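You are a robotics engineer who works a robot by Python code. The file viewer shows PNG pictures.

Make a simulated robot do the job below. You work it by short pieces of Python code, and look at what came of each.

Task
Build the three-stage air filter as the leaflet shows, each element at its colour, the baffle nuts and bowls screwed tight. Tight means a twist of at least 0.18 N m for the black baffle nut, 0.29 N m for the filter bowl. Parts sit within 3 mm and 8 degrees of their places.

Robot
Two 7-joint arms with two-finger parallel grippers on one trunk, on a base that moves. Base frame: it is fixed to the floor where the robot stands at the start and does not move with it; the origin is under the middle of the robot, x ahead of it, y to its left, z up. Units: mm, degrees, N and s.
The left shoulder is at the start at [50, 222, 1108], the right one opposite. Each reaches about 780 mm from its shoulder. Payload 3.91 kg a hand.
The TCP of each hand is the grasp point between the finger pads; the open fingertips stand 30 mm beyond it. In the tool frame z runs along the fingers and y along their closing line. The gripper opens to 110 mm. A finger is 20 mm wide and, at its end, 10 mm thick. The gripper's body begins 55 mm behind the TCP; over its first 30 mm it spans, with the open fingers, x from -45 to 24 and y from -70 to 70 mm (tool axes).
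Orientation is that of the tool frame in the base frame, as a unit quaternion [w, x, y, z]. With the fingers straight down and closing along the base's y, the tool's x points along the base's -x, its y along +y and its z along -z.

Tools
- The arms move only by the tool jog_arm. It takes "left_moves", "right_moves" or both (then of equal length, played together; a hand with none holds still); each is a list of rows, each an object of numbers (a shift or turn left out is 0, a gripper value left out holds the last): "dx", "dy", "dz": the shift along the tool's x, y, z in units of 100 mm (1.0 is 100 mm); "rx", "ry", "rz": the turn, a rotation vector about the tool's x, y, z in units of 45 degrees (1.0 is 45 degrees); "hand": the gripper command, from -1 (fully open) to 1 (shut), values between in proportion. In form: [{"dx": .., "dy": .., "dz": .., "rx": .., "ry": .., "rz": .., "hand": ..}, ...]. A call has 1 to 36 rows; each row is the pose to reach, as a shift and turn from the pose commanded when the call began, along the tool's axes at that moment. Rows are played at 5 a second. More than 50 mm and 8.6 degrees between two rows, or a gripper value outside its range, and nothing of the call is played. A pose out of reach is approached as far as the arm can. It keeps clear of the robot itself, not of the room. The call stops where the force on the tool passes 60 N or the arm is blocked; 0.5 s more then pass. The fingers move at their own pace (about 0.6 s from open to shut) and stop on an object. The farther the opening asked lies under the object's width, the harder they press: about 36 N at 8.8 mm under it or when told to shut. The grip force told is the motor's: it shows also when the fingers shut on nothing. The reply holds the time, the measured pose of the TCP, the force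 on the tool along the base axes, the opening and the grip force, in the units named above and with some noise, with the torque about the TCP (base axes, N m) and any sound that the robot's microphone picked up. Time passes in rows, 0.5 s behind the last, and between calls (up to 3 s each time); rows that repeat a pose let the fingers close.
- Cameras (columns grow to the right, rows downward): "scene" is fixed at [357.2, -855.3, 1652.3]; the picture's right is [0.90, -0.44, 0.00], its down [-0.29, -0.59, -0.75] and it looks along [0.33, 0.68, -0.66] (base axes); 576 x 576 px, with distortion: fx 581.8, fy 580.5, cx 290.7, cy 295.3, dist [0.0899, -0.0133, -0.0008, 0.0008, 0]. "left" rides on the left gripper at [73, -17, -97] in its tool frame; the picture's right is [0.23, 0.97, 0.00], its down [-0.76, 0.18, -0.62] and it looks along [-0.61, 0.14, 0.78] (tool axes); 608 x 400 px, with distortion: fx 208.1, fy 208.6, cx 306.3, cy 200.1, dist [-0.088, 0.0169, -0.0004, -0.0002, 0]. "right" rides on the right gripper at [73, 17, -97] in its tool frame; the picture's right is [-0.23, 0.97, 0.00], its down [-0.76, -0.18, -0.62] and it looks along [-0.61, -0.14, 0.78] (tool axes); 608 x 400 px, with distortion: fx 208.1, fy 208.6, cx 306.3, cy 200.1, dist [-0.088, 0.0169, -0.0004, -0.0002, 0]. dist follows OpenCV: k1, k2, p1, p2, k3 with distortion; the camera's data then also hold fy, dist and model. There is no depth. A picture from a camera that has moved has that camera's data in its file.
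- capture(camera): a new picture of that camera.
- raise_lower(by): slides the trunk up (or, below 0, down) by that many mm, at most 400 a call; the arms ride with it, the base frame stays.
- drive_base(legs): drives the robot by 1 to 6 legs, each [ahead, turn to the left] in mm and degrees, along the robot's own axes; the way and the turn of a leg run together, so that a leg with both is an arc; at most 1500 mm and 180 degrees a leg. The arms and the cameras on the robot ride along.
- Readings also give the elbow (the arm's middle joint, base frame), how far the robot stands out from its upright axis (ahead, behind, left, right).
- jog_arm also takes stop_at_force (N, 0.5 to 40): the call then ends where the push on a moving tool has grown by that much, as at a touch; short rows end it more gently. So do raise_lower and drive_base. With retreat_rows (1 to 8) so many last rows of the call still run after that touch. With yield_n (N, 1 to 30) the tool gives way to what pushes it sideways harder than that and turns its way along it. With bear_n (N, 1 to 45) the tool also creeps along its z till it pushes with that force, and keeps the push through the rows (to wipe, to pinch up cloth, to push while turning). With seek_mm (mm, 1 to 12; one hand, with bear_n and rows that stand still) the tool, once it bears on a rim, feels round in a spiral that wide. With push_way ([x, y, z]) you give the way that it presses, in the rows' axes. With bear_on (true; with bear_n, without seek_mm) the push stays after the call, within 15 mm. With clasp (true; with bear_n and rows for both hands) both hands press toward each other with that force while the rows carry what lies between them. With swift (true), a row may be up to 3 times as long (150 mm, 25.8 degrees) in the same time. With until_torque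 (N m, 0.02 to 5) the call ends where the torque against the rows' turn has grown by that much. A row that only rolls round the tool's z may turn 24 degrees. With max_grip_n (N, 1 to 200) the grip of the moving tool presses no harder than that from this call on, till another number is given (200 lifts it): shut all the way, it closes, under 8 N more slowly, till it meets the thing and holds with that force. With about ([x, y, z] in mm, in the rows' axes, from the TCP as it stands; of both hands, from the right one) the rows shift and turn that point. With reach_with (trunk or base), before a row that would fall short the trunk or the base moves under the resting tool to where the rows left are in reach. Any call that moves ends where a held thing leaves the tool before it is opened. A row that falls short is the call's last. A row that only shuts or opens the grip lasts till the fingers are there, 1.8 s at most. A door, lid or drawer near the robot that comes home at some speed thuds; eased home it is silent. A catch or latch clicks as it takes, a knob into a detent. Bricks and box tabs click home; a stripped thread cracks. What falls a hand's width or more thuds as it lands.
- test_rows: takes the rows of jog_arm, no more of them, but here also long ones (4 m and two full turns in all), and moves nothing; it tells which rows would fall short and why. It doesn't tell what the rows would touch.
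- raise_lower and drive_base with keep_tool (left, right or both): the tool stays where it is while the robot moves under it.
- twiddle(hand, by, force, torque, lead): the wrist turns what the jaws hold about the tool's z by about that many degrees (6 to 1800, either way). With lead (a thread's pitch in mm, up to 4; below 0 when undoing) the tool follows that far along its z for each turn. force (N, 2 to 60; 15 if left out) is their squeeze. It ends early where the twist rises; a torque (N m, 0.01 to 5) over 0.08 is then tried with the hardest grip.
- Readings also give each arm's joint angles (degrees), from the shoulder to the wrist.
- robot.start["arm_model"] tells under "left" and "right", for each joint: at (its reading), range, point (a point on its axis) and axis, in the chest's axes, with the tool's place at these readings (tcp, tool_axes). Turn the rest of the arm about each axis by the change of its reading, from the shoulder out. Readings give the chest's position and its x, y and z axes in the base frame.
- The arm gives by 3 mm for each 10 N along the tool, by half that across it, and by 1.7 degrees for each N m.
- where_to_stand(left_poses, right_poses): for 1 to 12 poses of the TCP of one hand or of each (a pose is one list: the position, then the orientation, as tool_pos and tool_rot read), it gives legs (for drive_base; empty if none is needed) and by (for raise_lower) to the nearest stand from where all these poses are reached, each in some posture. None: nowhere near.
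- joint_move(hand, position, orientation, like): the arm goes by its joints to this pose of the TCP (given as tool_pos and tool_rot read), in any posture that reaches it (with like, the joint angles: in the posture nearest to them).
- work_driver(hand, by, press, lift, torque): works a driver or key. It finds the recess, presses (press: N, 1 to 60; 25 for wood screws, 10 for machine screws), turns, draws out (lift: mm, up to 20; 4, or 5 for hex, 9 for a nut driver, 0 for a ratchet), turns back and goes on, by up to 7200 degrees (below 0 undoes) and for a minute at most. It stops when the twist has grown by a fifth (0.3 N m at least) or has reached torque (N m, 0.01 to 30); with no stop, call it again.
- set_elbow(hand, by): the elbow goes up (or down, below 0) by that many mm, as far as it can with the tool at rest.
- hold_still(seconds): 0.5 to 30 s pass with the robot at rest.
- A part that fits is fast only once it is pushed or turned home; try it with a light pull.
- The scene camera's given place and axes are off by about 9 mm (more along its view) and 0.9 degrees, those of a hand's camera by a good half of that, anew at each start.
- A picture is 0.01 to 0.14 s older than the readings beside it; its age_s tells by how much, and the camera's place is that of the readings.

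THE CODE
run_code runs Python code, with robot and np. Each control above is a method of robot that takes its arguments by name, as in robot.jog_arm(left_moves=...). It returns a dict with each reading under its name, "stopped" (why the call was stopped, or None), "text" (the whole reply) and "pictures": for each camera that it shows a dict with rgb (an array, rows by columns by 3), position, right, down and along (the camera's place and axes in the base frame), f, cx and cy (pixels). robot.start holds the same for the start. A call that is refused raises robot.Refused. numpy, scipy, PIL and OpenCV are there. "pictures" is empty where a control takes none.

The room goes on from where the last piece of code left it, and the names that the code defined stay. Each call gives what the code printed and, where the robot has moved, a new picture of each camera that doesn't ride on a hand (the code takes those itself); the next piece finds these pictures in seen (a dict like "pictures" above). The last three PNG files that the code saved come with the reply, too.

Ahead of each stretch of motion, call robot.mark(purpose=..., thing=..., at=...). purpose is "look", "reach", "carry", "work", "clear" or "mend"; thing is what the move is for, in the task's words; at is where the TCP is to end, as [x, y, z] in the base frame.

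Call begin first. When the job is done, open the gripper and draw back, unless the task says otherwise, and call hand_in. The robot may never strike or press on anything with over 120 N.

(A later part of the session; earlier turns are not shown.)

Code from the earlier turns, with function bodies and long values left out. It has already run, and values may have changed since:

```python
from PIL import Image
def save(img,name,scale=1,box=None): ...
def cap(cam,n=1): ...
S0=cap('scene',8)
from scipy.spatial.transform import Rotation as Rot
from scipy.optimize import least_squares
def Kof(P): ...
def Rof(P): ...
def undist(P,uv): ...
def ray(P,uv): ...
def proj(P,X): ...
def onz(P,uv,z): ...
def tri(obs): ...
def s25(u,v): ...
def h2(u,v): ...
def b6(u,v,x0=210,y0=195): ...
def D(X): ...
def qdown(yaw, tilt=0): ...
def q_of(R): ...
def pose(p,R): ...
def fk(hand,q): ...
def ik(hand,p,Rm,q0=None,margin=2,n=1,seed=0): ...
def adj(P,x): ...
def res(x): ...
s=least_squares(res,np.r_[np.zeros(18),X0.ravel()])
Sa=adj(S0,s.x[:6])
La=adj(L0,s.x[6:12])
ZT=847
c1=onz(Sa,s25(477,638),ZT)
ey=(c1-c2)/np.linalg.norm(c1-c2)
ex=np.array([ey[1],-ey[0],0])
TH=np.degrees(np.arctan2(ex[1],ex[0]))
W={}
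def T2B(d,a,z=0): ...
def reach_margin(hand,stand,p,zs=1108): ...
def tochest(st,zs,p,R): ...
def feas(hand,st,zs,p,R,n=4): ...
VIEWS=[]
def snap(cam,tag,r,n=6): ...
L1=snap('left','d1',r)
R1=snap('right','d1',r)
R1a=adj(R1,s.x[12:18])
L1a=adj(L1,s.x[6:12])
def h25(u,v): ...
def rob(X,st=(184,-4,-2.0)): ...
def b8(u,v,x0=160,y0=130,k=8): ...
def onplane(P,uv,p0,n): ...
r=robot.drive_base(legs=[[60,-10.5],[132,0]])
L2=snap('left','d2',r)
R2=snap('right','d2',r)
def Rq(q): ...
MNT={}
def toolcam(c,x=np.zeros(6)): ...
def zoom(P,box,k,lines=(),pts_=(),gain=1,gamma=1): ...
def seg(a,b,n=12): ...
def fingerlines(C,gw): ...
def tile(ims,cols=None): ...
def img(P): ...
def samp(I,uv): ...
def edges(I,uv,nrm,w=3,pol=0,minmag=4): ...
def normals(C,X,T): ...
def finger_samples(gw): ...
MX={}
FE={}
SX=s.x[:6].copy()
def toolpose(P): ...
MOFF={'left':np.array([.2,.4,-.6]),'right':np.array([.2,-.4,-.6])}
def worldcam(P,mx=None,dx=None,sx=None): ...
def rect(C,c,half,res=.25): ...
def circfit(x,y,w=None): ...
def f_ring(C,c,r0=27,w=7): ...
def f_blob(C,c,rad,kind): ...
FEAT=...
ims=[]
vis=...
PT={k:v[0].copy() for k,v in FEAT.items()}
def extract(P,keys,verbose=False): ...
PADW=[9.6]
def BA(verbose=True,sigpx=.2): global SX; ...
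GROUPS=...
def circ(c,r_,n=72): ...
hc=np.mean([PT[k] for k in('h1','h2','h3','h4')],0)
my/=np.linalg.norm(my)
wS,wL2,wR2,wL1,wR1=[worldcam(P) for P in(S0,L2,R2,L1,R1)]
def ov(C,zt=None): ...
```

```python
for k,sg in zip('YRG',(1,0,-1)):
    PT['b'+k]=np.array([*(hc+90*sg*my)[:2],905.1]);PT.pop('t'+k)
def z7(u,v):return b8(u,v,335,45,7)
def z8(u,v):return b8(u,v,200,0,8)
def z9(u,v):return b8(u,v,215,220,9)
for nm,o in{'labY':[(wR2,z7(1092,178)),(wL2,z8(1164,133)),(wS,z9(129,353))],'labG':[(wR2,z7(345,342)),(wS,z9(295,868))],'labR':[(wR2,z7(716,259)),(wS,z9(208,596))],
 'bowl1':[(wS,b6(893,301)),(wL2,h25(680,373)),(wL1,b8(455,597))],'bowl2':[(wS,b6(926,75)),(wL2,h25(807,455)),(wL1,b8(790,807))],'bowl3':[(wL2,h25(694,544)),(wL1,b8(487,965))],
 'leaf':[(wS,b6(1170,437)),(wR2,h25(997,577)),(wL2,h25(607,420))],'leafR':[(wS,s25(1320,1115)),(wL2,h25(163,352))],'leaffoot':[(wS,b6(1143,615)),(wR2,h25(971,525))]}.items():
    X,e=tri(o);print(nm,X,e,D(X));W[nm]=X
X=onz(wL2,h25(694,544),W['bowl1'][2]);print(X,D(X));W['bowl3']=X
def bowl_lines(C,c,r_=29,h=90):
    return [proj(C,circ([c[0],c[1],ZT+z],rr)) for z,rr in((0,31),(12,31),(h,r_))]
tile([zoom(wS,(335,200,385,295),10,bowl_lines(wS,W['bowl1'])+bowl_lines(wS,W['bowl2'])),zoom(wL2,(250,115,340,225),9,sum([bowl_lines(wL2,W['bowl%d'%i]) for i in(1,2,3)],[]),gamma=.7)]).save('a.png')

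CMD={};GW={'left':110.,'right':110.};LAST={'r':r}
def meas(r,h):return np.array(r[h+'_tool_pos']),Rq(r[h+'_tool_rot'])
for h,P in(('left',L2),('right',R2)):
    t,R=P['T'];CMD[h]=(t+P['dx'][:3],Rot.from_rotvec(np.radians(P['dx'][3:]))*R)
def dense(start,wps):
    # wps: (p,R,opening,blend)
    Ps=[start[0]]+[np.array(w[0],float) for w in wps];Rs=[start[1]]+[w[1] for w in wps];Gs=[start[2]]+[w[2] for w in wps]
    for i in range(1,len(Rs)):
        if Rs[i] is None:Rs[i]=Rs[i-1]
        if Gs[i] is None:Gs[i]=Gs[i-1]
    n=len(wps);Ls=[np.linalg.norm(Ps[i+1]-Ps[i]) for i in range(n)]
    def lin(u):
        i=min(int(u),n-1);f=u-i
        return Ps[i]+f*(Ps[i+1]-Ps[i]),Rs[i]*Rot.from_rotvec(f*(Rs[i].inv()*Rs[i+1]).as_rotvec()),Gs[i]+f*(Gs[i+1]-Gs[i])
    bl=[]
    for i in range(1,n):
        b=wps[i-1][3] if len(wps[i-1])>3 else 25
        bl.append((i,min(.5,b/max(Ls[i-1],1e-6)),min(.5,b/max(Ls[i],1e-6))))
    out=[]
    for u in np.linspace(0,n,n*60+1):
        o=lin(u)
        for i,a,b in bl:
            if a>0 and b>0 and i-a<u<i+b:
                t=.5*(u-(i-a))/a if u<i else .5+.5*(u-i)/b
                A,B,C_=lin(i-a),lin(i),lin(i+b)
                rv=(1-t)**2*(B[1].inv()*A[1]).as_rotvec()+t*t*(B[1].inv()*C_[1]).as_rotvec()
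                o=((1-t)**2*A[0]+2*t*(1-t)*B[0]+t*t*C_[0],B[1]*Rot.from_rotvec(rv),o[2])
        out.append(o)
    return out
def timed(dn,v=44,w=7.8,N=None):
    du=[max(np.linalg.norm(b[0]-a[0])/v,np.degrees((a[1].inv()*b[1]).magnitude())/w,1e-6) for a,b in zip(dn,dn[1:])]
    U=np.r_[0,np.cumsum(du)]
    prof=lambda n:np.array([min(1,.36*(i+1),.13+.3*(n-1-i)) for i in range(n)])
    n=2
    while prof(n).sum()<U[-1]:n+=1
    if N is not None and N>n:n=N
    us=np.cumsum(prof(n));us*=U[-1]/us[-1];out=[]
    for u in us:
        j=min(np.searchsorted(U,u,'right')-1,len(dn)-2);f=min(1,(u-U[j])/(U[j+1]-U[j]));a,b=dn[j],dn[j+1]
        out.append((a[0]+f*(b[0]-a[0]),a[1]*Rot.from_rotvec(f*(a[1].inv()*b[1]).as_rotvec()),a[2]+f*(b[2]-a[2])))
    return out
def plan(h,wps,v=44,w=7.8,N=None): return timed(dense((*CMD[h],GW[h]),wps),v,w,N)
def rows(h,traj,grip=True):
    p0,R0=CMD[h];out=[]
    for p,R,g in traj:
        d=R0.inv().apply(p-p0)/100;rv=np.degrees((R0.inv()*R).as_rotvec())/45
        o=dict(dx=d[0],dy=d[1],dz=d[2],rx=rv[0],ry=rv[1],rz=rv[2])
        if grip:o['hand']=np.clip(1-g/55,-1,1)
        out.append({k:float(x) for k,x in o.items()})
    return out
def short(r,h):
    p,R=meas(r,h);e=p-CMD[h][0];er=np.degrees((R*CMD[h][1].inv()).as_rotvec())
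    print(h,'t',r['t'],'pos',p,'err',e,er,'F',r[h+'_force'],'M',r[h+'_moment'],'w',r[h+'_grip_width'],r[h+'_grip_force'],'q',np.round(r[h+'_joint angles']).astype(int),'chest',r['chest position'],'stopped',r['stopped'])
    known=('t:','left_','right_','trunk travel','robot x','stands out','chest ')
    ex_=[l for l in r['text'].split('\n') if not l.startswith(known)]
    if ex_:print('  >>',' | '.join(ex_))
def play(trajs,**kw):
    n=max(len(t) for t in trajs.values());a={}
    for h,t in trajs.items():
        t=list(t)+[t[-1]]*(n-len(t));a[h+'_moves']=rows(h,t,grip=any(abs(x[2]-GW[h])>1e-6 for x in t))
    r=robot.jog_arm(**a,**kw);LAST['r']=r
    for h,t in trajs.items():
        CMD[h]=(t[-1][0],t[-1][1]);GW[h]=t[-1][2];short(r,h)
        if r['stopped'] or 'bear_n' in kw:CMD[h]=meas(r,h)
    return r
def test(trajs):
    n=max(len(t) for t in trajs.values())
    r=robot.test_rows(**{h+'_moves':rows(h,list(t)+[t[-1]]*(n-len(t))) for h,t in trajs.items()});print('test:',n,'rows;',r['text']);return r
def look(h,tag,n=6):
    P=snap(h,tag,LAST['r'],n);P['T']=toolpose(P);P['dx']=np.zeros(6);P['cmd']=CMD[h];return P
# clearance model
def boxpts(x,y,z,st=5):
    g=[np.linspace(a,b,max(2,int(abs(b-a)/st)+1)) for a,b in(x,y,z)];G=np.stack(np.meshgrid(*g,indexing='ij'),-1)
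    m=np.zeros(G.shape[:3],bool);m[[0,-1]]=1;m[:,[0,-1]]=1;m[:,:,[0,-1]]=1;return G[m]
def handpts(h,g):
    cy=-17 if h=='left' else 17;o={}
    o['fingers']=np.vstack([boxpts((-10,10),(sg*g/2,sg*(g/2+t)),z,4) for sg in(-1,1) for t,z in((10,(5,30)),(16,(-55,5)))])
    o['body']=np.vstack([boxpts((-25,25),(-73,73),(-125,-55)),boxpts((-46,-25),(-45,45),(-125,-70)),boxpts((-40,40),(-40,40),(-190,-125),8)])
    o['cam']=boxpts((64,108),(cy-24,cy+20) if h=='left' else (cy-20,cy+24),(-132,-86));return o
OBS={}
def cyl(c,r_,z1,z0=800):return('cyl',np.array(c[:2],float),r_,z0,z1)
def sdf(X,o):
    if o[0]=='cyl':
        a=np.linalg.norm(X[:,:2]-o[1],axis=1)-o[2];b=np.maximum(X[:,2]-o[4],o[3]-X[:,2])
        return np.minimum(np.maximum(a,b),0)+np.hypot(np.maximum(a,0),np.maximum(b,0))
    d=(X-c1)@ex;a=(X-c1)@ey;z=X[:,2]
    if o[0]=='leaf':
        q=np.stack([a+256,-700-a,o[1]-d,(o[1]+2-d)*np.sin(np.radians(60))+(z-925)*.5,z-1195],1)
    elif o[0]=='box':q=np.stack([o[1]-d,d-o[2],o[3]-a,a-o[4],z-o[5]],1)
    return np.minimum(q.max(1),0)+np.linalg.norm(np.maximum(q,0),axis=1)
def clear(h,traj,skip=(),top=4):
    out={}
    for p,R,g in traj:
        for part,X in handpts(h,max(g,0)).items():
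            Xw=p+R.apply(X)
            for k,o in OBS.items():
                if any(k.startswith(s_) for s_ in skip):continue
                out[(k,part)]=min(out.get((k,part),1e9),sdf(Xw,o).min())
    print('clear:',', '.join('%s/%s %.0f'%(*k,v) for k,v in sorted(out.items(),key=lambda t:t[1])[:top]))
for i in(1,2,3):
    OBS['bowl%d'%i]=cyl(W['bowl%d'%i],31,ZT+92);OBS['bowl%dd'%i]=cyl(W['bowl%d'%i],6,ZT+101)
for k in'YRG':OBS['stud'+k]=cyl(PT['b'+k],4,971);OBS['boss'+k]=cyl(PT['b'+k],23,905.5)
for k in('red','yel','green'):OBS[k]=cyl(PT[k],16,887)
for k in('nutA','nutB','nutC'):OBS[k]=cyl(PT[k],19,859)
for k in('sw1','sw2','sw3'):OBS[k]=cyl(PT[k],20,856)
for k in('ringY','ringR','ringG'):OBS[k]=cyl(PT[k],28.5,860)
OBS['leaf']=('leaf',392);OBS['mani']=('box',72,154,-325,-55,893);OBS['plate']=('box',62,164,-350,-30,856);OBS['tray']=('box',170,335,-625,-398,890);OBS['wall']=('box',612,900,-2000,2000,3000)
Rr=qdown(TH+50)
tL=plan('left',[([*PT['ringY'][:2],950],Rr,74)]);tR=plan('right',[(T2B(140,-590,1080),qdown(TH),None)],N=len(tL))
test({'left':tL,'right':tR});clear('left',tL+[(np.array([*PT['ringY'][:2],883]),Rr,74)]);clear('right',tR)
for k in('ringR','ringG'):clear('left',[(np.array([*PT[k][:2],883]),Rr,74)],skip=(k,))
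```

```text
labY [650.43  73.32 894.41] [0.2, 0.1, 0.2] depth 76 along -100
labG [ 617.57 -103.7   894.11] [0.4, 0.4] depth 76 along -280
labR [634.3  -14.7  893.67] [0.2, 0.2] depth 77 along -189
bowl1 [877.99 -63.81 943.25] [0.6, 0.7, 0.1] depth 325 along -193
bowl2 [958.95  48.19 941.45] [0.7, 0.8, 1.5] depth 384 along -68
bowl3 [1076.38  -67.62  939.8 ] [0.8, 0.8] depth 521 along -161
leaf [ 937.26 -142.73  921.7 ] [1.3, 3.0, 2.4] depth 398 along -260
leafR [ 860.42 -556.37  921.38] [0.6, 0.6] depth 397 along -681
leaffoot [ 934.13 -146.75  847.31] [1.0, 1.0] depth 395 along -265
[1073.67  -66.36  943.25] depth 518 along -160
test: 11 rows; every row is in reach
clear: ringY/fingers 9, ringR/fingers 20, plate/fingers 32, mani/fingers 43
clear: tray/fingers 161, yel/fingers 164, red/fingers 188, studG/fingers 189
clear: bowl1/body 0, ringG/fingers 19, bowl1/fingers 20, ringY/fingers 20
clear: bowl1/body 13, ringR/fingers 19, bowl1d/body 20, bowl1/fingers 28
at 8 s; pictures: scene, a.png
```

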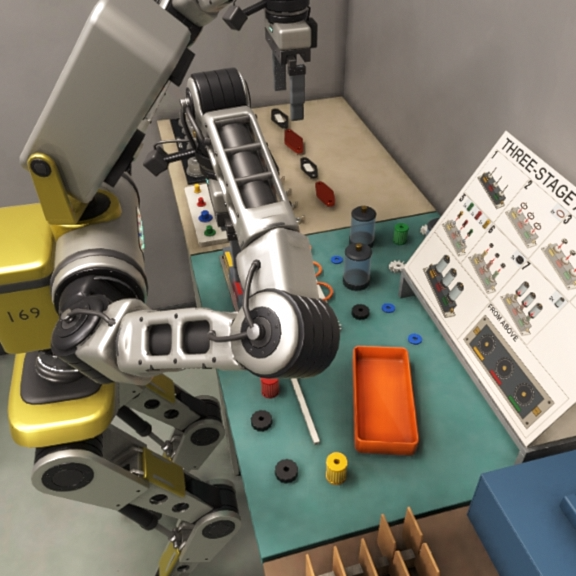

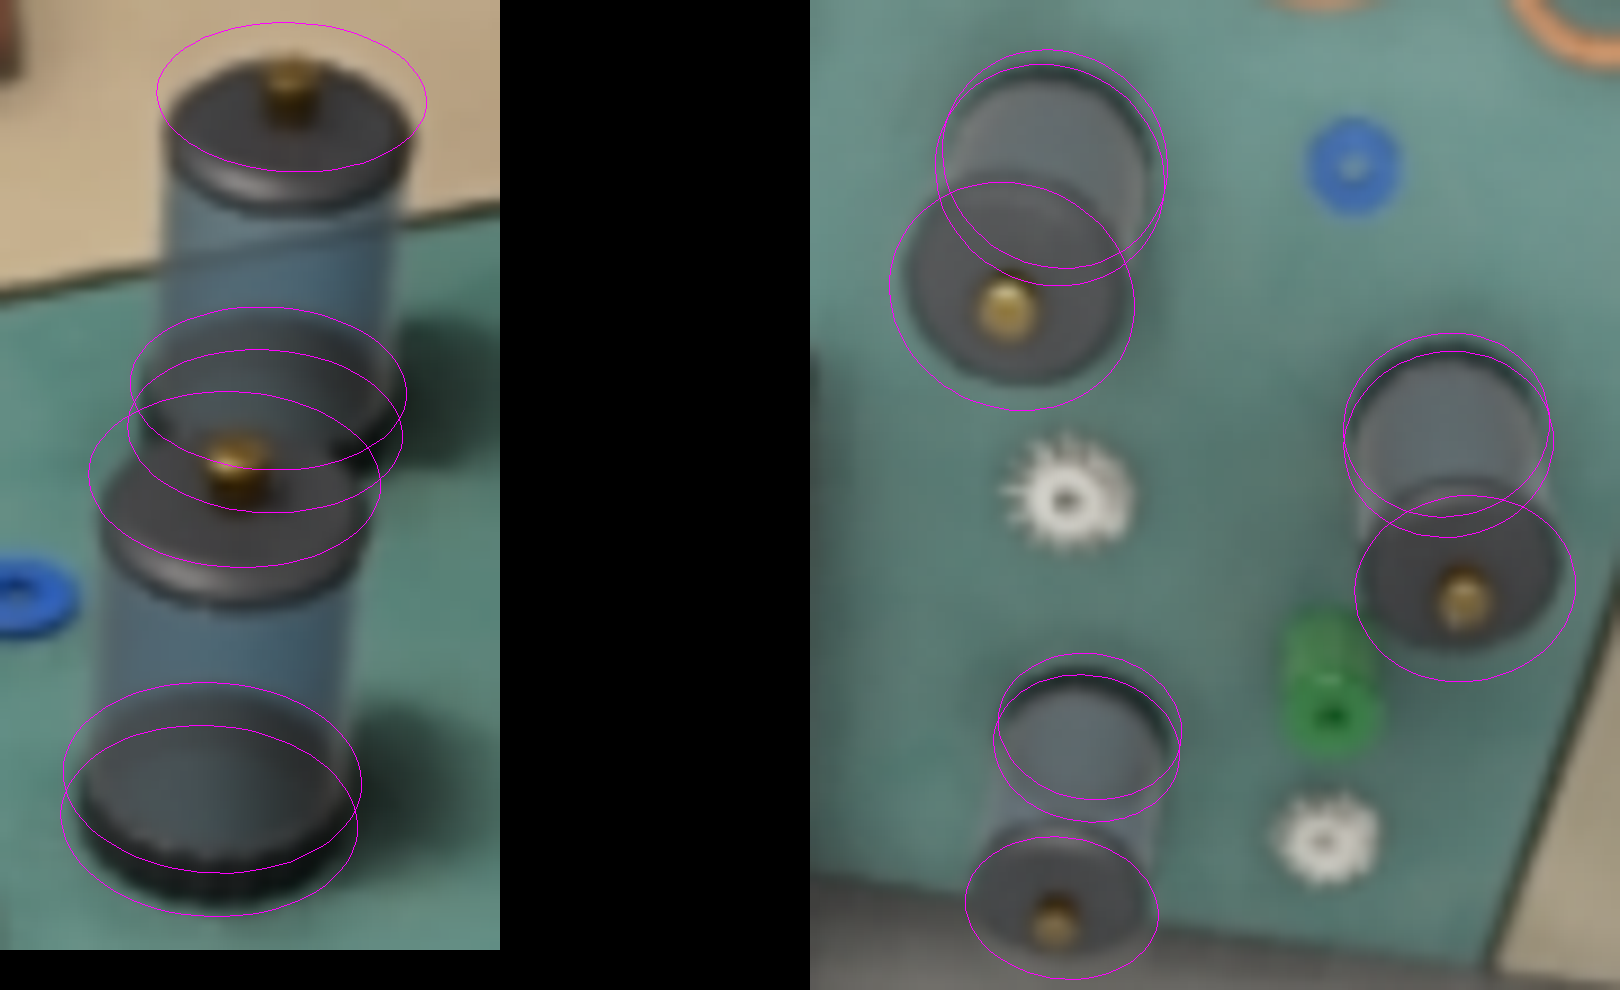

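```python
for i in(1,2,3):
    OBS['bowl%d'%i]=cyl(W['bowl%d'%i],29,ZT+85);OBS['bowl%dd'%i]=cyl(W['bowl%d'%i],6,ZT+97)
OBS['mani']=('box',71,154,-325,-55,894)
tL=plan('left',[([*PT['ringY'][:2],935],Rr,74)]);tR=plan('right',[(T2B(140,-590,1080),qdown(TH),None)],N=len(tL))
robot.mark(purpose='reach',thing='first O-ring',at=[817,84,883])
r=play({'left':tL,'right':tR})
L3=look('left','ringY hover');R3=look('right','park')
def overlay(P,keys=None,k=2.5,box=(0,0,608,400),extra=(),gamma=.85):
    C=worldcam(P);ps=[]
    for n in keys or PT:
        v=PT[n]-C['position']
        if v@C['along']/np.linalg.norm(v)>.45:ps.append(proj(C,PT[n]))
    return zoom(P,box,int(k),[proj(C,e) for e in extra],ps,gamma=gamma)
overlay(L3,k=2).save('l.png');overlay(R3,k=2).save('r.png')
```

```text
left t 10.8 pos [817.1  84.1 936.4] err [0.35 0.01 1.4 ] [ 0.18  0.19 -0.03] F [-0.4, 0.2, -0.1] M [0.01, -0.01, 0.02] w 73.9 0.1 q [ 120   46 -125  109  -74   73  -75] chest [358.7, -35.2, 1110.7] stopped None
  >> left joints allow a turn about the tool's z of: [100.0, -250.0] | right joints allow a turn about the tool's z of: [310.0, -30.0] | stops so far: 1
right t 10.8 pos [ 624.6 -419.  1079.6] err [ 0.7   1.41 -0.4 ] [0.13 0.22 0.02] F [-0.2, -0.5, 0.7] M [-0.01, 0.0, 0.0] w 109.8 0.2 q [ 111   72  -81  115  -70  113 -134] chest [358.7, -35.2, 1110.7] stopped None
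  >> left joints allow a turn about the tool's z of: [100.0, -250.0] | right joints allow a turn about the tool's z of: [310.0, -30.0] | stops so far: 1
at 11 s; pictures: scene, l.png, r.png
```

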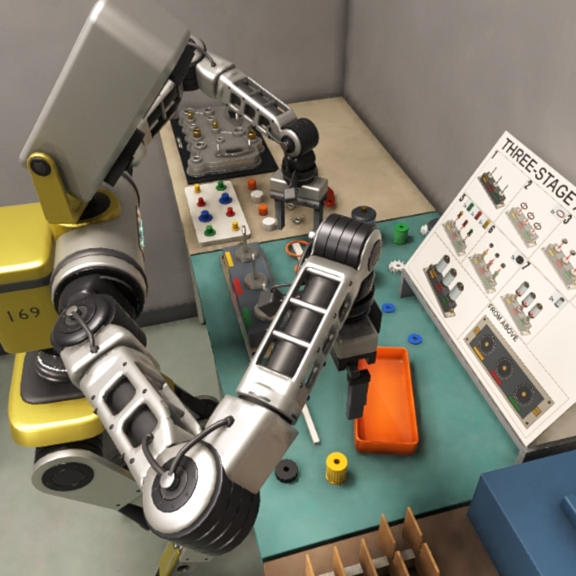

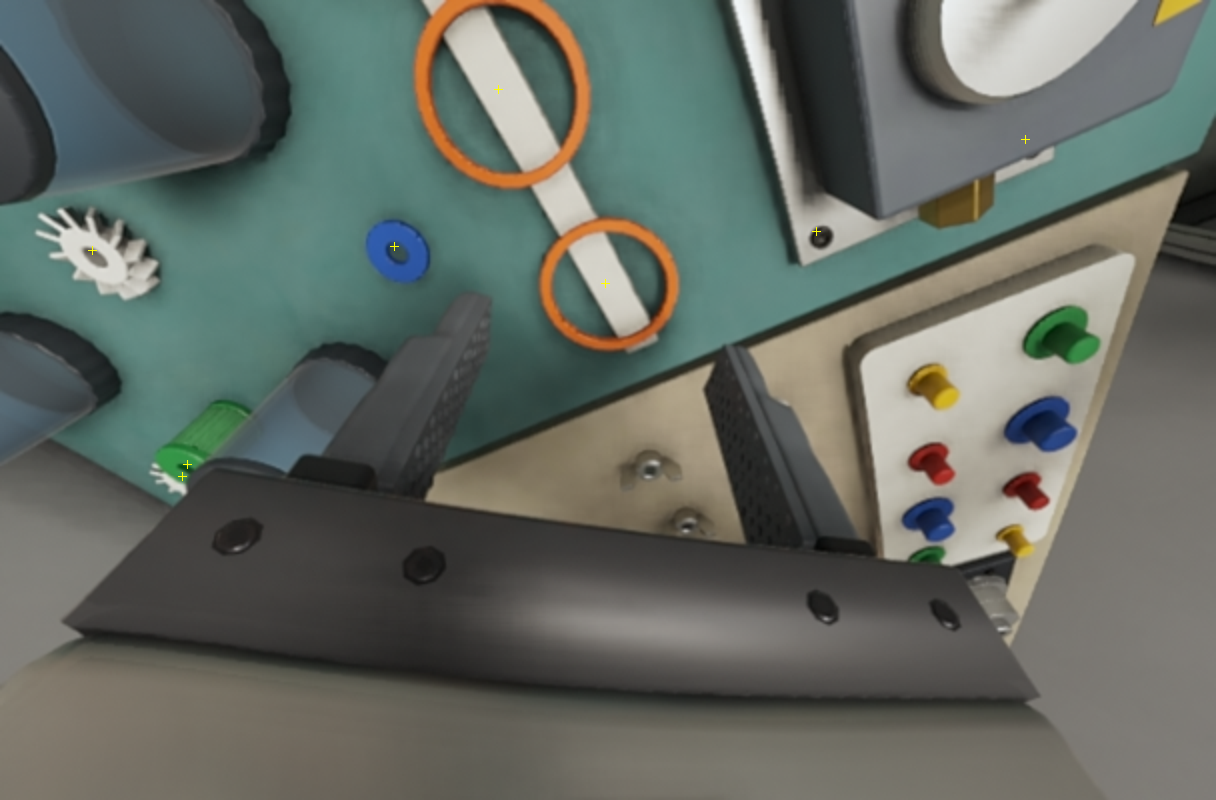

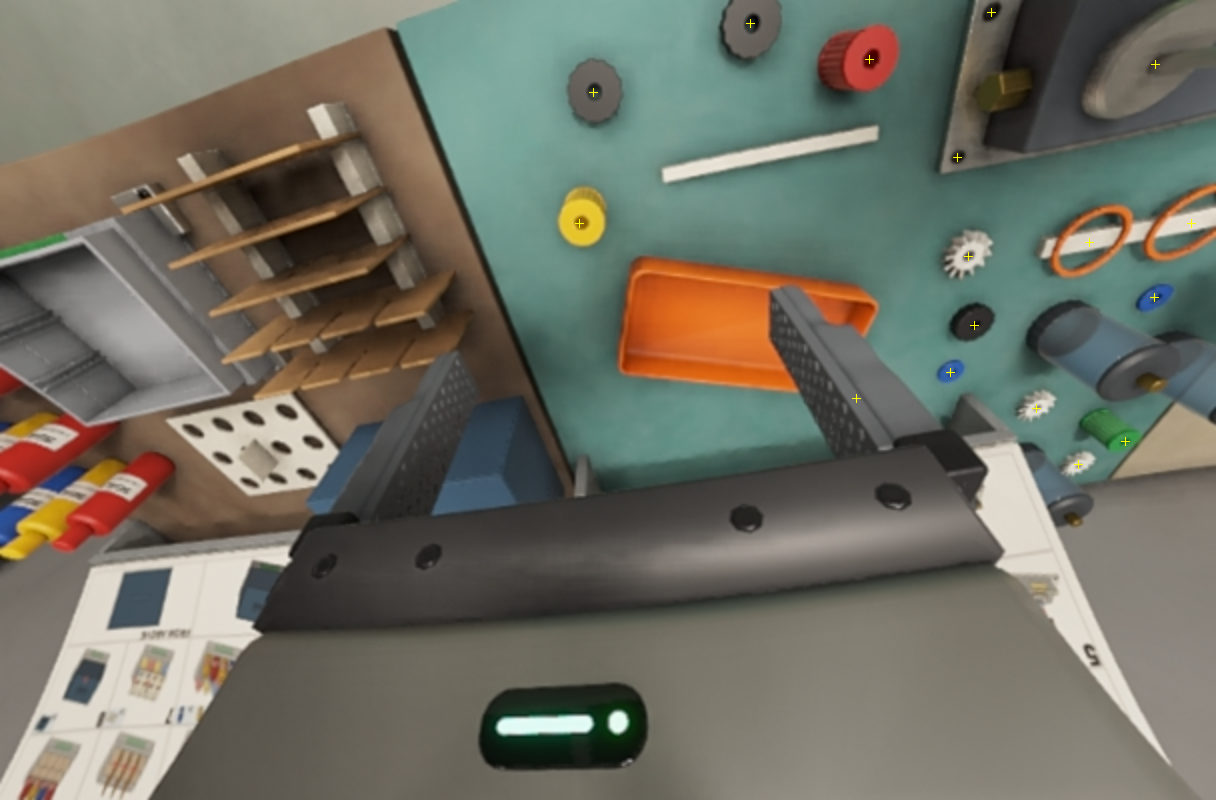

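```python
def add_fingers(P,zmin=-25,zmax=31):
    c=P['cam'];X,T=finger_samples(P['gw']);m=(X[:,2]>=zmin)&(X[:,2]<=zmax);X=X[m];T=T[m];Xs=X.copy();m=np.abs(X[:,0])==10;Xs[m,0]*=PADW[0]/10
    a,n=normals(toolcam(c,MX[c]),Xs,T);e,ok,o=edges(img(P),a,n,w=2,minmag=6)
    for sg in(-1,1):print('fing',sg,[round(float(np.median(o[ok&mm&(np.sign(X[:,1])==sg)])),2) for mm in(X[:,2]==30,X[:,0]==10,X[:,0]==-10) if (ok&mm&(np.sign(X[:,1])==sg)).any()])
    FE[c]=tuple(np.concatenate([u,v[ok]]) for u,v in zip(FE[c],(X,e,n)))
add_fingers(L3)
extract(L3,'ringY ringR w1 sw2 h4'.split(),True);extract(R3,'ringG w1 w2 sw1 red yel nutA nutB nutC h1 h2'.split(),True)
BA()
```

```text
fing -1 [0.06, -0.1, 0.03]
fing 1 [-0.53, -0.54, -0.35]
ringY hover left ringY [0.4  2.91 0.  ] [26.54  0.06  1.  ]
ringY hover left ringR [0.1  2.03 0.  ] [26.52  0.05  0.88]
ringY hover left w1 [1.18 2.07 0.  ] [13.23 90.57  1.  ]
ringY hover left sw2 [2.47 1.3  0.  ] [  4.24 125.96   1.  ]
ringY hover left h4 [-0.56  3.32  0.  ] [  4.61 152.49   1.  ]
park right ringG [-0.72 -0.11  0.  ] [25.97  0.2   1.  ]
park right w1 [-0.66 -0.48  0.  ] [13.17 83.28  1.  ]
park right w2 [-1.06  0.07  0.  ] [13.07 82.15  1.  ]
park right sw1 [-0.74  0.16  0.  ] [  4.25 145.87   1.  ]
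park right red [-0.08  0.69  0.  ] [  4.52 131.36   1.  ]
park right yel [-0.31  1.2   0.  ] [  4.49 102.43   1.  ]
park right nutA [-0.94  0.62  0.  ] [ 4.2  62.42  1.  ]
park right nutB [-0.18  0.87  0.  ] [ 4.32 84.66  1.  ]
park right nutC [-1.62  0.56  0.  ] [ 3.72 29.06  1.  ]
park right h1 [-0.24  0.    0.  ] [ 4.58 75.28  1.  ]
park right h2 [-0.65  0.12  0.  ] [ 4.45 74.86  1.  ]
scene [ 3.38  8.16 -7.53 -0.3   1.27  0.29] 
left [-4.52  3.14 10.53 -0.14  0.12  0.06] [0.14 0.19 0.24 0.06 0.08 0.08] 
right [ 2.05  0.24 -0.55  0.16 -0.45 -0.68] [0.18 0.2  0.3  0.06 0.09 0.08] pad 9.526672188456947
s0 scene None rms 0.27 []
start left [-0.05  0.22  0.07  0.04 -0.01  0.04] rms 0.32 []
start right [ 0.05 -0.19  0.08 -0.03 -0.02 -0.04] rms 0.48 []
d1 left [-0.03  0.14  0.53 -0.01 -0.01 -0.04] rms 0.29 []
d1 right [-0.02  0.28 -0.15  0.02  0.02  0.04] rms 0.53 []
d2 left [-0.09 -0.19  0.11 -0.04  0.   -0.02] rms 0.36 []
d2 right [ 0.12  0.22 -0.23  0.    0.01  0.03] rms 0.38 []
ringY hover left [-0.25 -1.53 -1.24 -0.01  0.01 -0.01] rms 0.15 []
park right [ 0.26  0.03  0.24  0.03 -0.03 -0.  ] rms 0.48 []
ringY [816.34  84.75 857.8 ] [0.58 0.61 0.83] depth 238 along -58
ringR [802.06   9.57 857.8 ] [0.55 0.53 0.82] depth 237 along -135
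ringG [788.51 -64.11 857.81] [0.57 0.52 0.82] depth 237 along -210
w1 [877.43  19.25 850.39] [0.66 0.6  0.9 ] depth 310 along -112
w2 [ 892.45 -162.92  850.37] [0.75 0.59 0.9 ] depth 357 along -288
w3 [ 889.4  -257.33  850.38] [0.88 0.67 0.9 ] depth 371 along -381
sw1 [ 764.11 -162.06  855.87] [0.56 0.5  0.83] depth 231 along -310
sw2 [979.76 -65.74 855.91] [0.84 0.7  0.85] depth 426 along -177
sw3 [1114.63   13.94  855.89] [1.38 1.06 0.85] depth 544 along -74
red [ 596.04 -248.13  887.04] [0.46 0.41 0.74] depth 81 along -426
yel [ 618.05 -439.75  887.07] [0.59 0.6  0.76] depth 138 along -610
green [1037.79   15.47  887.05] [1.   0.8  0.76] depth 468 along -86
nutA [ 553.28 -401.68  858.61] [0.57 0.58 0.78] depth 67 along -584
nutB [ 556.44 -300.68  858.7 ] [0.5  0.46 0.77] depth 52 along -485
nutC [ 834.93 -150.99  858.67] [0.75 0.62 0.79] depth 299 along -287
h1 [ 602.92 -161.73  856.25] [0.48 0.43 0.74] depth 72 along -339
h2 [ 681.39 -176.26  856.31] [0.54 0.46 0.75] depth 152 along -339
h3 [657.49 133.18 856.32] [0.57 0.58 0.75] depth 73 along -40
h4 [735.87 118.58 856.31] [0.54 0.63 0.75] depth 152 along -40
at 11 s; pictures: none, as the robot has not moved
```

```python
for i in range(8):
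    Q=dict(L3);p=robot.capture(camera='left')['pictures']['left'];Q['f32']=p['rgb'].astype(np.float32)
    o=f_ring(worldcam(Q),PT['ringY']);print(p['age_s'],o[0]-PT['ringY'],p['position'])
print(L3['tp'],L3['T'][0],CMD['left'][0],L3['T'][0]+L3['dx'][:3])
r=LAST['r'];print(r['text'])
def fkworld(r,h):
    p,R,_,_=fk(h,r[h+'_joint angles']);A=np.array(r['chest axes']).T;return np.array(r['chest position'])+A@p
print(fkworld(r,'left'),fkworld(r,'right'))
```

```text
0.047 [0.02 0.01 0.  ] [ 771.4   26.  1033. ]
0.047 [0.02 0.01 0.  ] [ 771.4   26.  1033. ]
0.047 [0.02 0.02 0.  ] [ 771.4   26.  1033. ]
0.047 [0.02 0.01 0.  ] [ 771.4   26.  1033. ]
0.047 [0.02 0.01 0.  ] [ 771.4   26.  1033. ]
0.047 [0.02 0.02 0.  ] [ 771.4   26.  1033. ]
0.047 [0.02 0.02 0.  ] [ 771.4   26.  1033. ]
0.047 [0.02 0.02 0.  ] [ 771.4   26.  1033. ]
[817.1  84.1 936.4] [817.04  84.8  935.86] [816.75  84.09 935.  ] [816.79  83.27 934.62]
t: 10.8
left_tool_pos: [817.1, 84.1, 936.4]
left_tool_rot: [-0.001, -0.338, 0.941, 0.002]
left_force: [-0.4, 0.2, -0.1]
left_moment: [0.01, -0.01, 0.02]
left_grip_width: 73.9
left_grip_force: 0.1
left_joint angles: [119.8, 46.5, -125.1, 108.8, -74.1, 72.6, -74.6]
left_elbow: [684.8, 330.5, 1206.4]
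right_tool_pos: [624.6, -419.0, 1079.6]
right_tool_rot: [-0.002, 0.091, 0.996, 0.001]
right_force: [-0.2, -0.5, 0.7]
right_moment: [-0.01, 0.0, 0.0]
right_grip_width: 109.8
right_grip_force: 0.2
right_joint angles: [110.8, 72.0, -80.8, 115.2, -70.4, 113.1, -134.2]
right_elbow: [399.7, -555.7, 1150.8]
left joints allow a turn about the tool's z of: [100.0, -250.0]
right joints allow a turn about the tool's z of: [310.0, -30.0]
trunk travel left (down, up): [-350.0, 132.0]
robot x, y, heading: [356.3, -37.7, -12.5]
stands out: [482.0, 293.0, 500.0, 563.0]
chest position: [358.7, -35.2, 1110.7]
chest axes: [[0.9766, -0.2149, 0.0], [0.2149, 0.9766, -0.0001], [0.0001, 0.0001, 1.0]]
stops so far: 1
[817.42  85.43 936.19] [ 624.67 -418.81 1081.57]
at 11 s; pictures: none, as the robot has not moved
```

```python
def est(P):
    t,R=P['T'];return t+P['dx'][:3],Rot.from_rotvec(np.radians(P['dx'][3:]))*R
def anchor(P,fr=.5):
    h=P['cam'];p,R=est(P);p0,R0=CMD[h];print('anchor',p-p0,np.degrees((R*R0.inv()).as_rotvec()))
    CMD[h]=(p,Rot.from_rotvec(fr*(R*R0.inv()).as_rotvec())*R0)
anchor(L3);anchor(R3)
def grasp(h,p,R,force,v=30):
    t=plan(h,[(p,R,None)],v=v);t.append((t[-1][0],t[-1][1],0.));return play({h:t},max_grip_n=force)
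r=grasp('left',PT['ringY']+[0,0,26],Rr,12)
L4=look('left','ringY grip');overlay(L4,k=2).save('l.png')
```

```text
anchor [ 0.05 -0.82 -0.38] [ 0.06  0.2  -0.04]
anchor [ 0.27  0.96 -0.59] [0.13 0.14 0.05]
left t 13.7 pos [815.2  86.2 884.2] err [-1.14  1.45  0.4 ] [-0.07 -0.15 -0.03] F [0.1, 0.2, 0.1] M [0.01, 0.02, -0.02] w 55.6 9.8 q [ 112   47 -125  109  -81   68  -72] chest [357.5, -35.1, 1107.0] stopped None
  >> left joints allow a turn about the tool's z of: [100.0, -250.0] | stops so far: 1
at 14 s; pictures: scene, l.png
```

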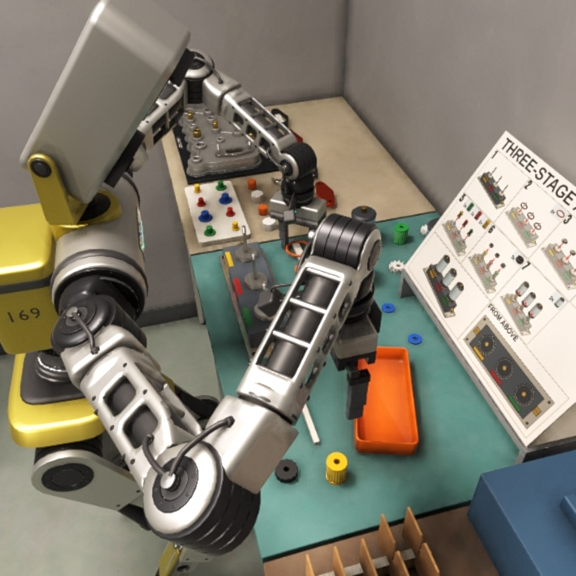

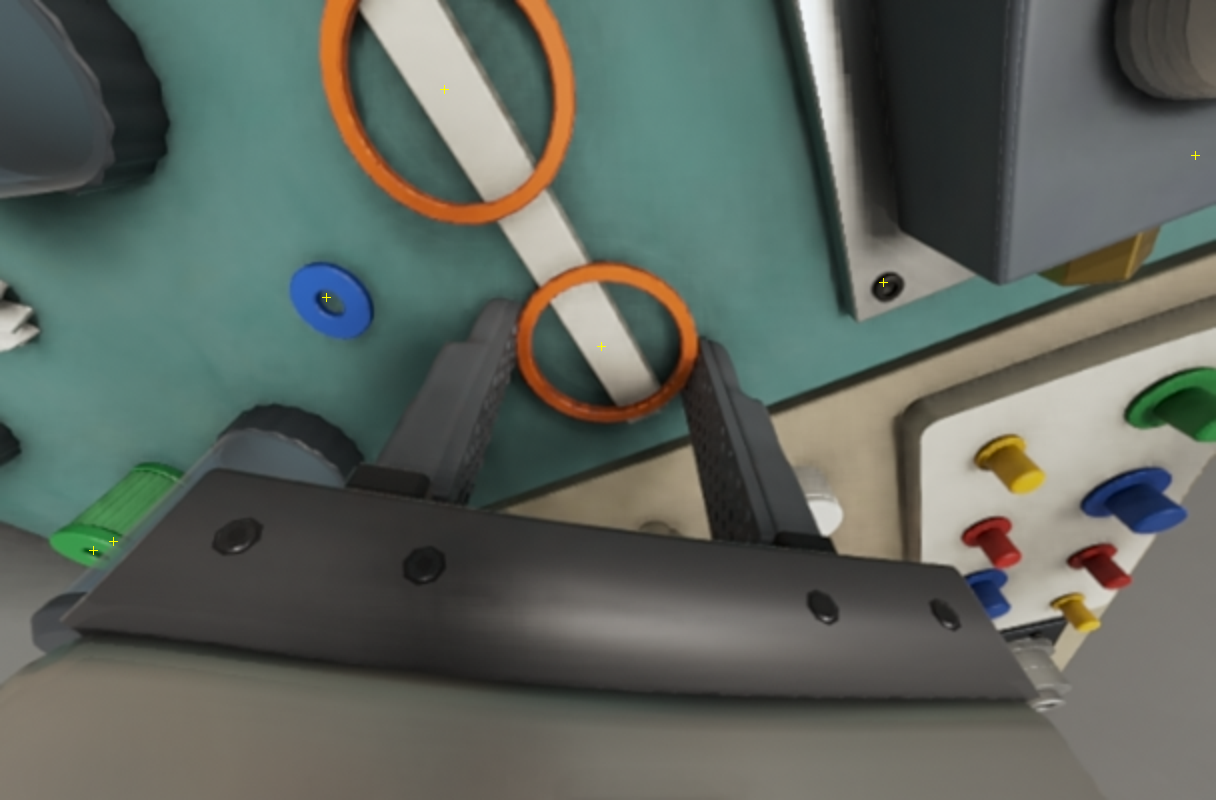

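```python
add_fingers(L4,zmax=15)
extract(L4,'ringR w1 h4'.split(),True)
BA(False);print(MX['left'],L3['dx'],L4['dx'],est(L4)[0],CMD['left'][0])
def held_ring(P,z=26):
    C=toolcam(P['cam'],MX[P['cam']]);C['f32']=P['f32'];C['rgb']=P['rgb'];return f_ring(C,[0,0,z])
for z in(24,26,28):print(held_ring(L4,z))
print(f_ring(worldcam(L4),PT['ringY']),PT['ringY'],f_ring(worldcam(L4),PT['ringR']))
C=toolcam('left',MX['left'])
zoom(L4,(220,110,380,240),9,[proj(C,circ([0,0,z],28)) for z in(24,28)]+fingerlines(C,55.6),gamma=.8).save('a.png')
```

```text
fing -1 [0.63, -0.14]
fing 1 [-0.76, -0.56]
ringY grip left ringR [0.21 1.58 0.  ] [26.36  0.04  0.78]
ringY grip left w1 [0.61 1.72 0.  ] [13.19 97.09  1.  ]
ringY grip left h4 [-0.4   2.14  0.  ] [  4.81 132.54   1.  ]
[-4.59  3.01 10.53 -0.17  0.13  0.02] [-0.33 -1.09 -0.94 -0.01  0.02 -0.  ] [-0.03 -1.23 -0.37 -0.   -0.   -0.03] [816.04  85.51 884.22] [816.34  84.75 883.8 ]
(array([ 1.4 , -0.07, 24.  ]), np.float64(25.565525930955936), np.float64(0.06690924114242491), np.float64(1.0))
(array([ 0.19,  0.18, 26.  ]), np.float64(26.025682319721355), np.float64(0.07374757390762099), np.float64(1.0))
(array([-1.02,  0.43, 28.  ]), np.float64(26.48893302002517), np.float64(0.07519466697268405), np.float64(1.0))
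(array([816.  ,  85.62, 858.02]), np.float64(26.113733470313193), np.float64(0.06587550136249581), np.float64(1.0)) [816.3   85.22 858.02] (array([802.14,  10.04, 858.01]), np.float64(26.211767306167168), np.float64(0.042558597830690006), np.float64(0.7777777777777778))
at 14 s; pictures: a.png
```

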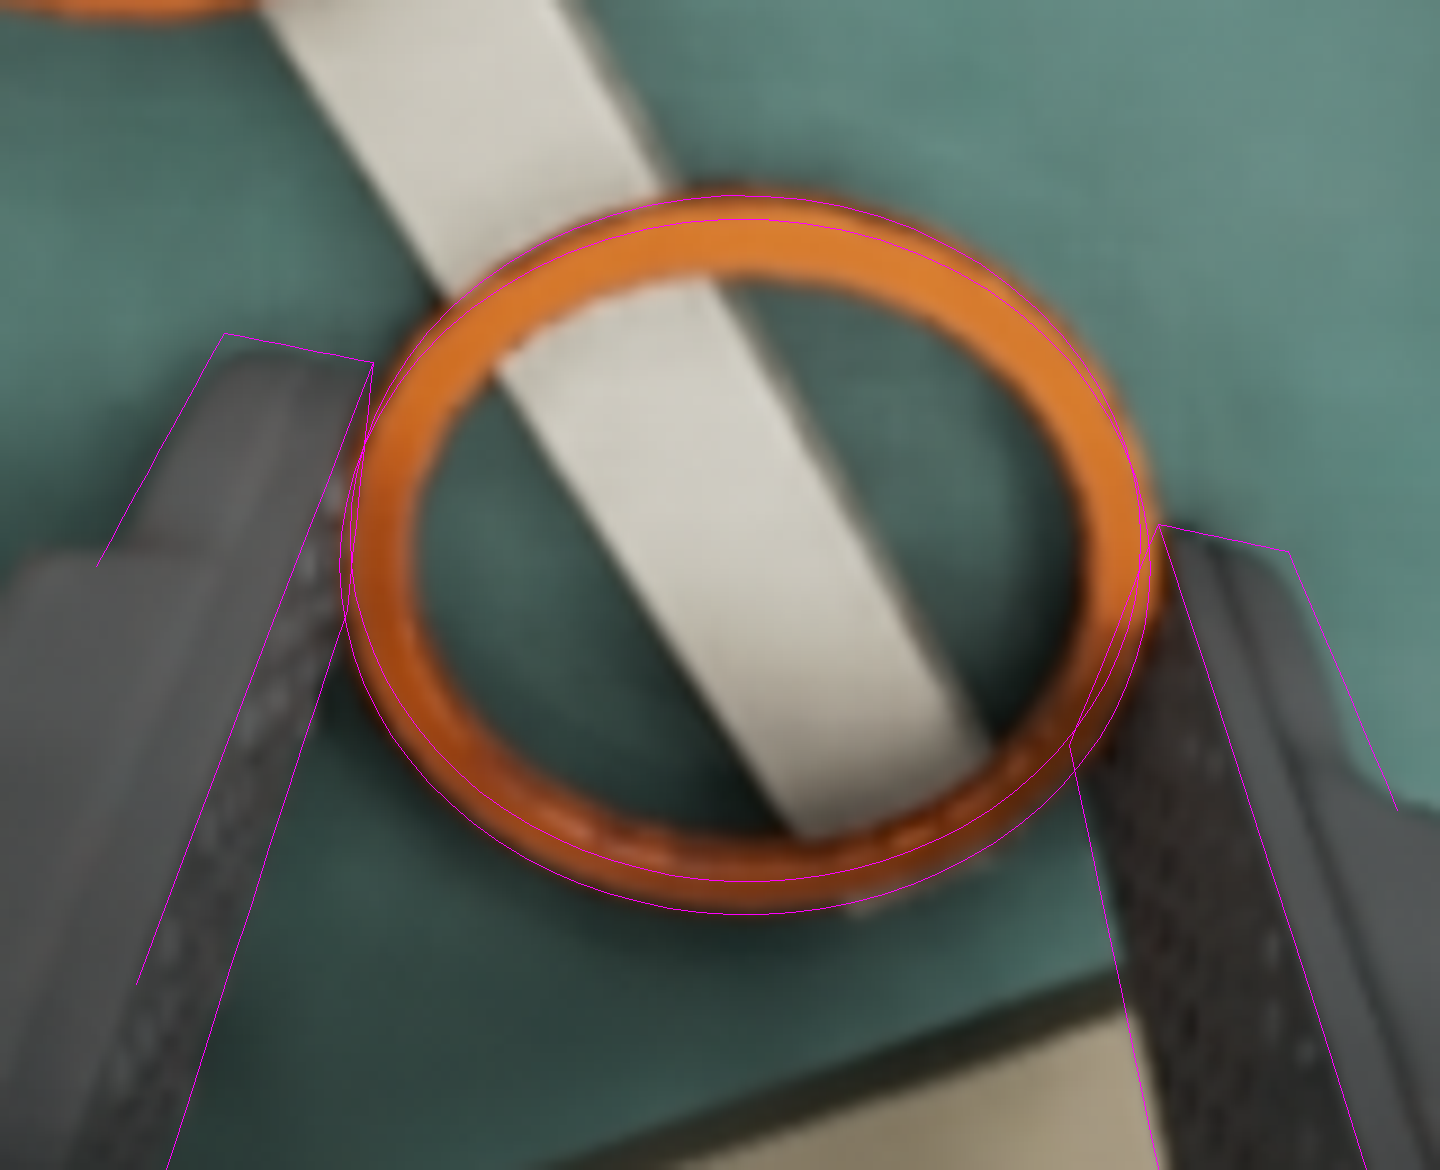

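```python
def studs():
    global hc,my
    hc=np.mean([PT[k] for k in('h1','h2','h3','h4')],0);my=(PT['h3']+PT['h4']-PT['h1']-PT['h2']);my[2]=0;my/=np.linalg.norm(my)
    for k,sg in zip('YRG',(1,0,-1)):PT['b'+k]=np.array([*(hc+90*sg*my)[:2],hc[2]+49.4])
studs();print(PT['bY'],PT['bR'],PT['bG'])
anchor(L4)
def up(p,z):return np.array([p[0],p[1],z])
p0=CMD['left'][0];b=PT['bY']
t=plan('left',[(up(p0,1022),None,None,70),(up(b,1022),None,None,22),(up(b,945),None,None)],v=40)
tt=[(p,R,56) for p,R,g in t];test({'left':t});clear('left',tt,skip=('ring',))
ringpts=lambda p,R:p+R.apply(np.vstack([circ([0,0,28.5],rr) for rr in(23.5,28.5)]))
print([round(sdf(ringpts(p,R),OBS['studY']).min()) for p,R,g in t])
```

```text
[685.71  67.29 905.94] [669.41 -21.22 905.94] [ 653.11 -109.74  905.94]
anchor [-0.29  0.76  0.43] [-0.12 -0.27 -0.05]
test: 11 rows; every row is in reach
clear: bossY/fingers 10, mani/fingers 21, studY/fingers 23, studY/body 29
[99, 99, 99, 88, 62, 31, 22, 19, 19, 19, 19]
at 14 s; pictures: scene
```

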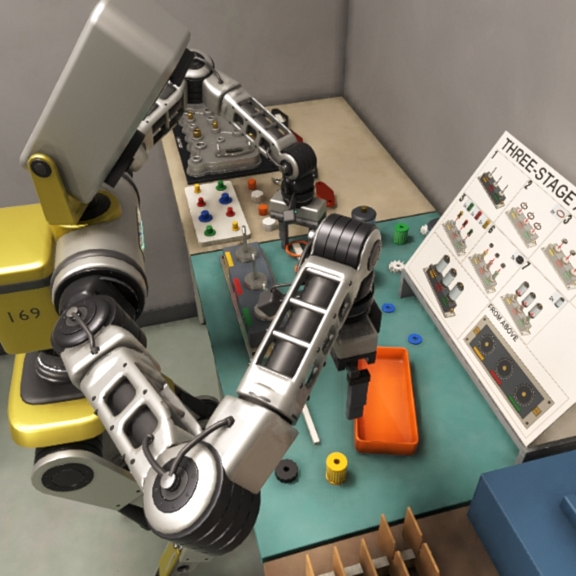

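```python
robot.mark(purpose='carry',thing='first O-ring to the yellow station',at=[686,67,924])
t=plan('left',[(up(p0,1030),None,None,70),(up(b,1030),None,None,28),(up(b,945),None,None)],v=36)
r=play({'left':t})
L5=look('left','ringY over');print(held_ring(L5))
C=worldcam(L5)
zoom(L5,(190,60,430,260),6,[proj(C,circ(PT['bY'],22.3)),proj(C,seg(PT['bY'],PT['bY']+[0,0,64]))],gamma=.8).save('a.png');overlay(L5,k=2).save('l.png')
```

```text
left t 16.6 pos [687.   67.8 943.9] err [ 1.29  0.51 -1.1 ] [-0.01 -0.01 -0.  ] F [0.0, -0.1, -0.3] M [-0.02, -0.03, -0.01] w 55.6 10.4 q [ 124   50 -120  136  -77   73  -49] chest [357.2, -35.2, 1107.7] stopped None
  >> left joints allow a turn about the tool's z of: [120.0, -230.0] | stops so far: 1
(array([ 0.21,  0.28, 26.  ]), np.float64(26.024602721805255), np.float64(0.05936408943520219), np.float64(0.8611111111111112))
at 17 s; pictures: scene, a.png, l.png
```

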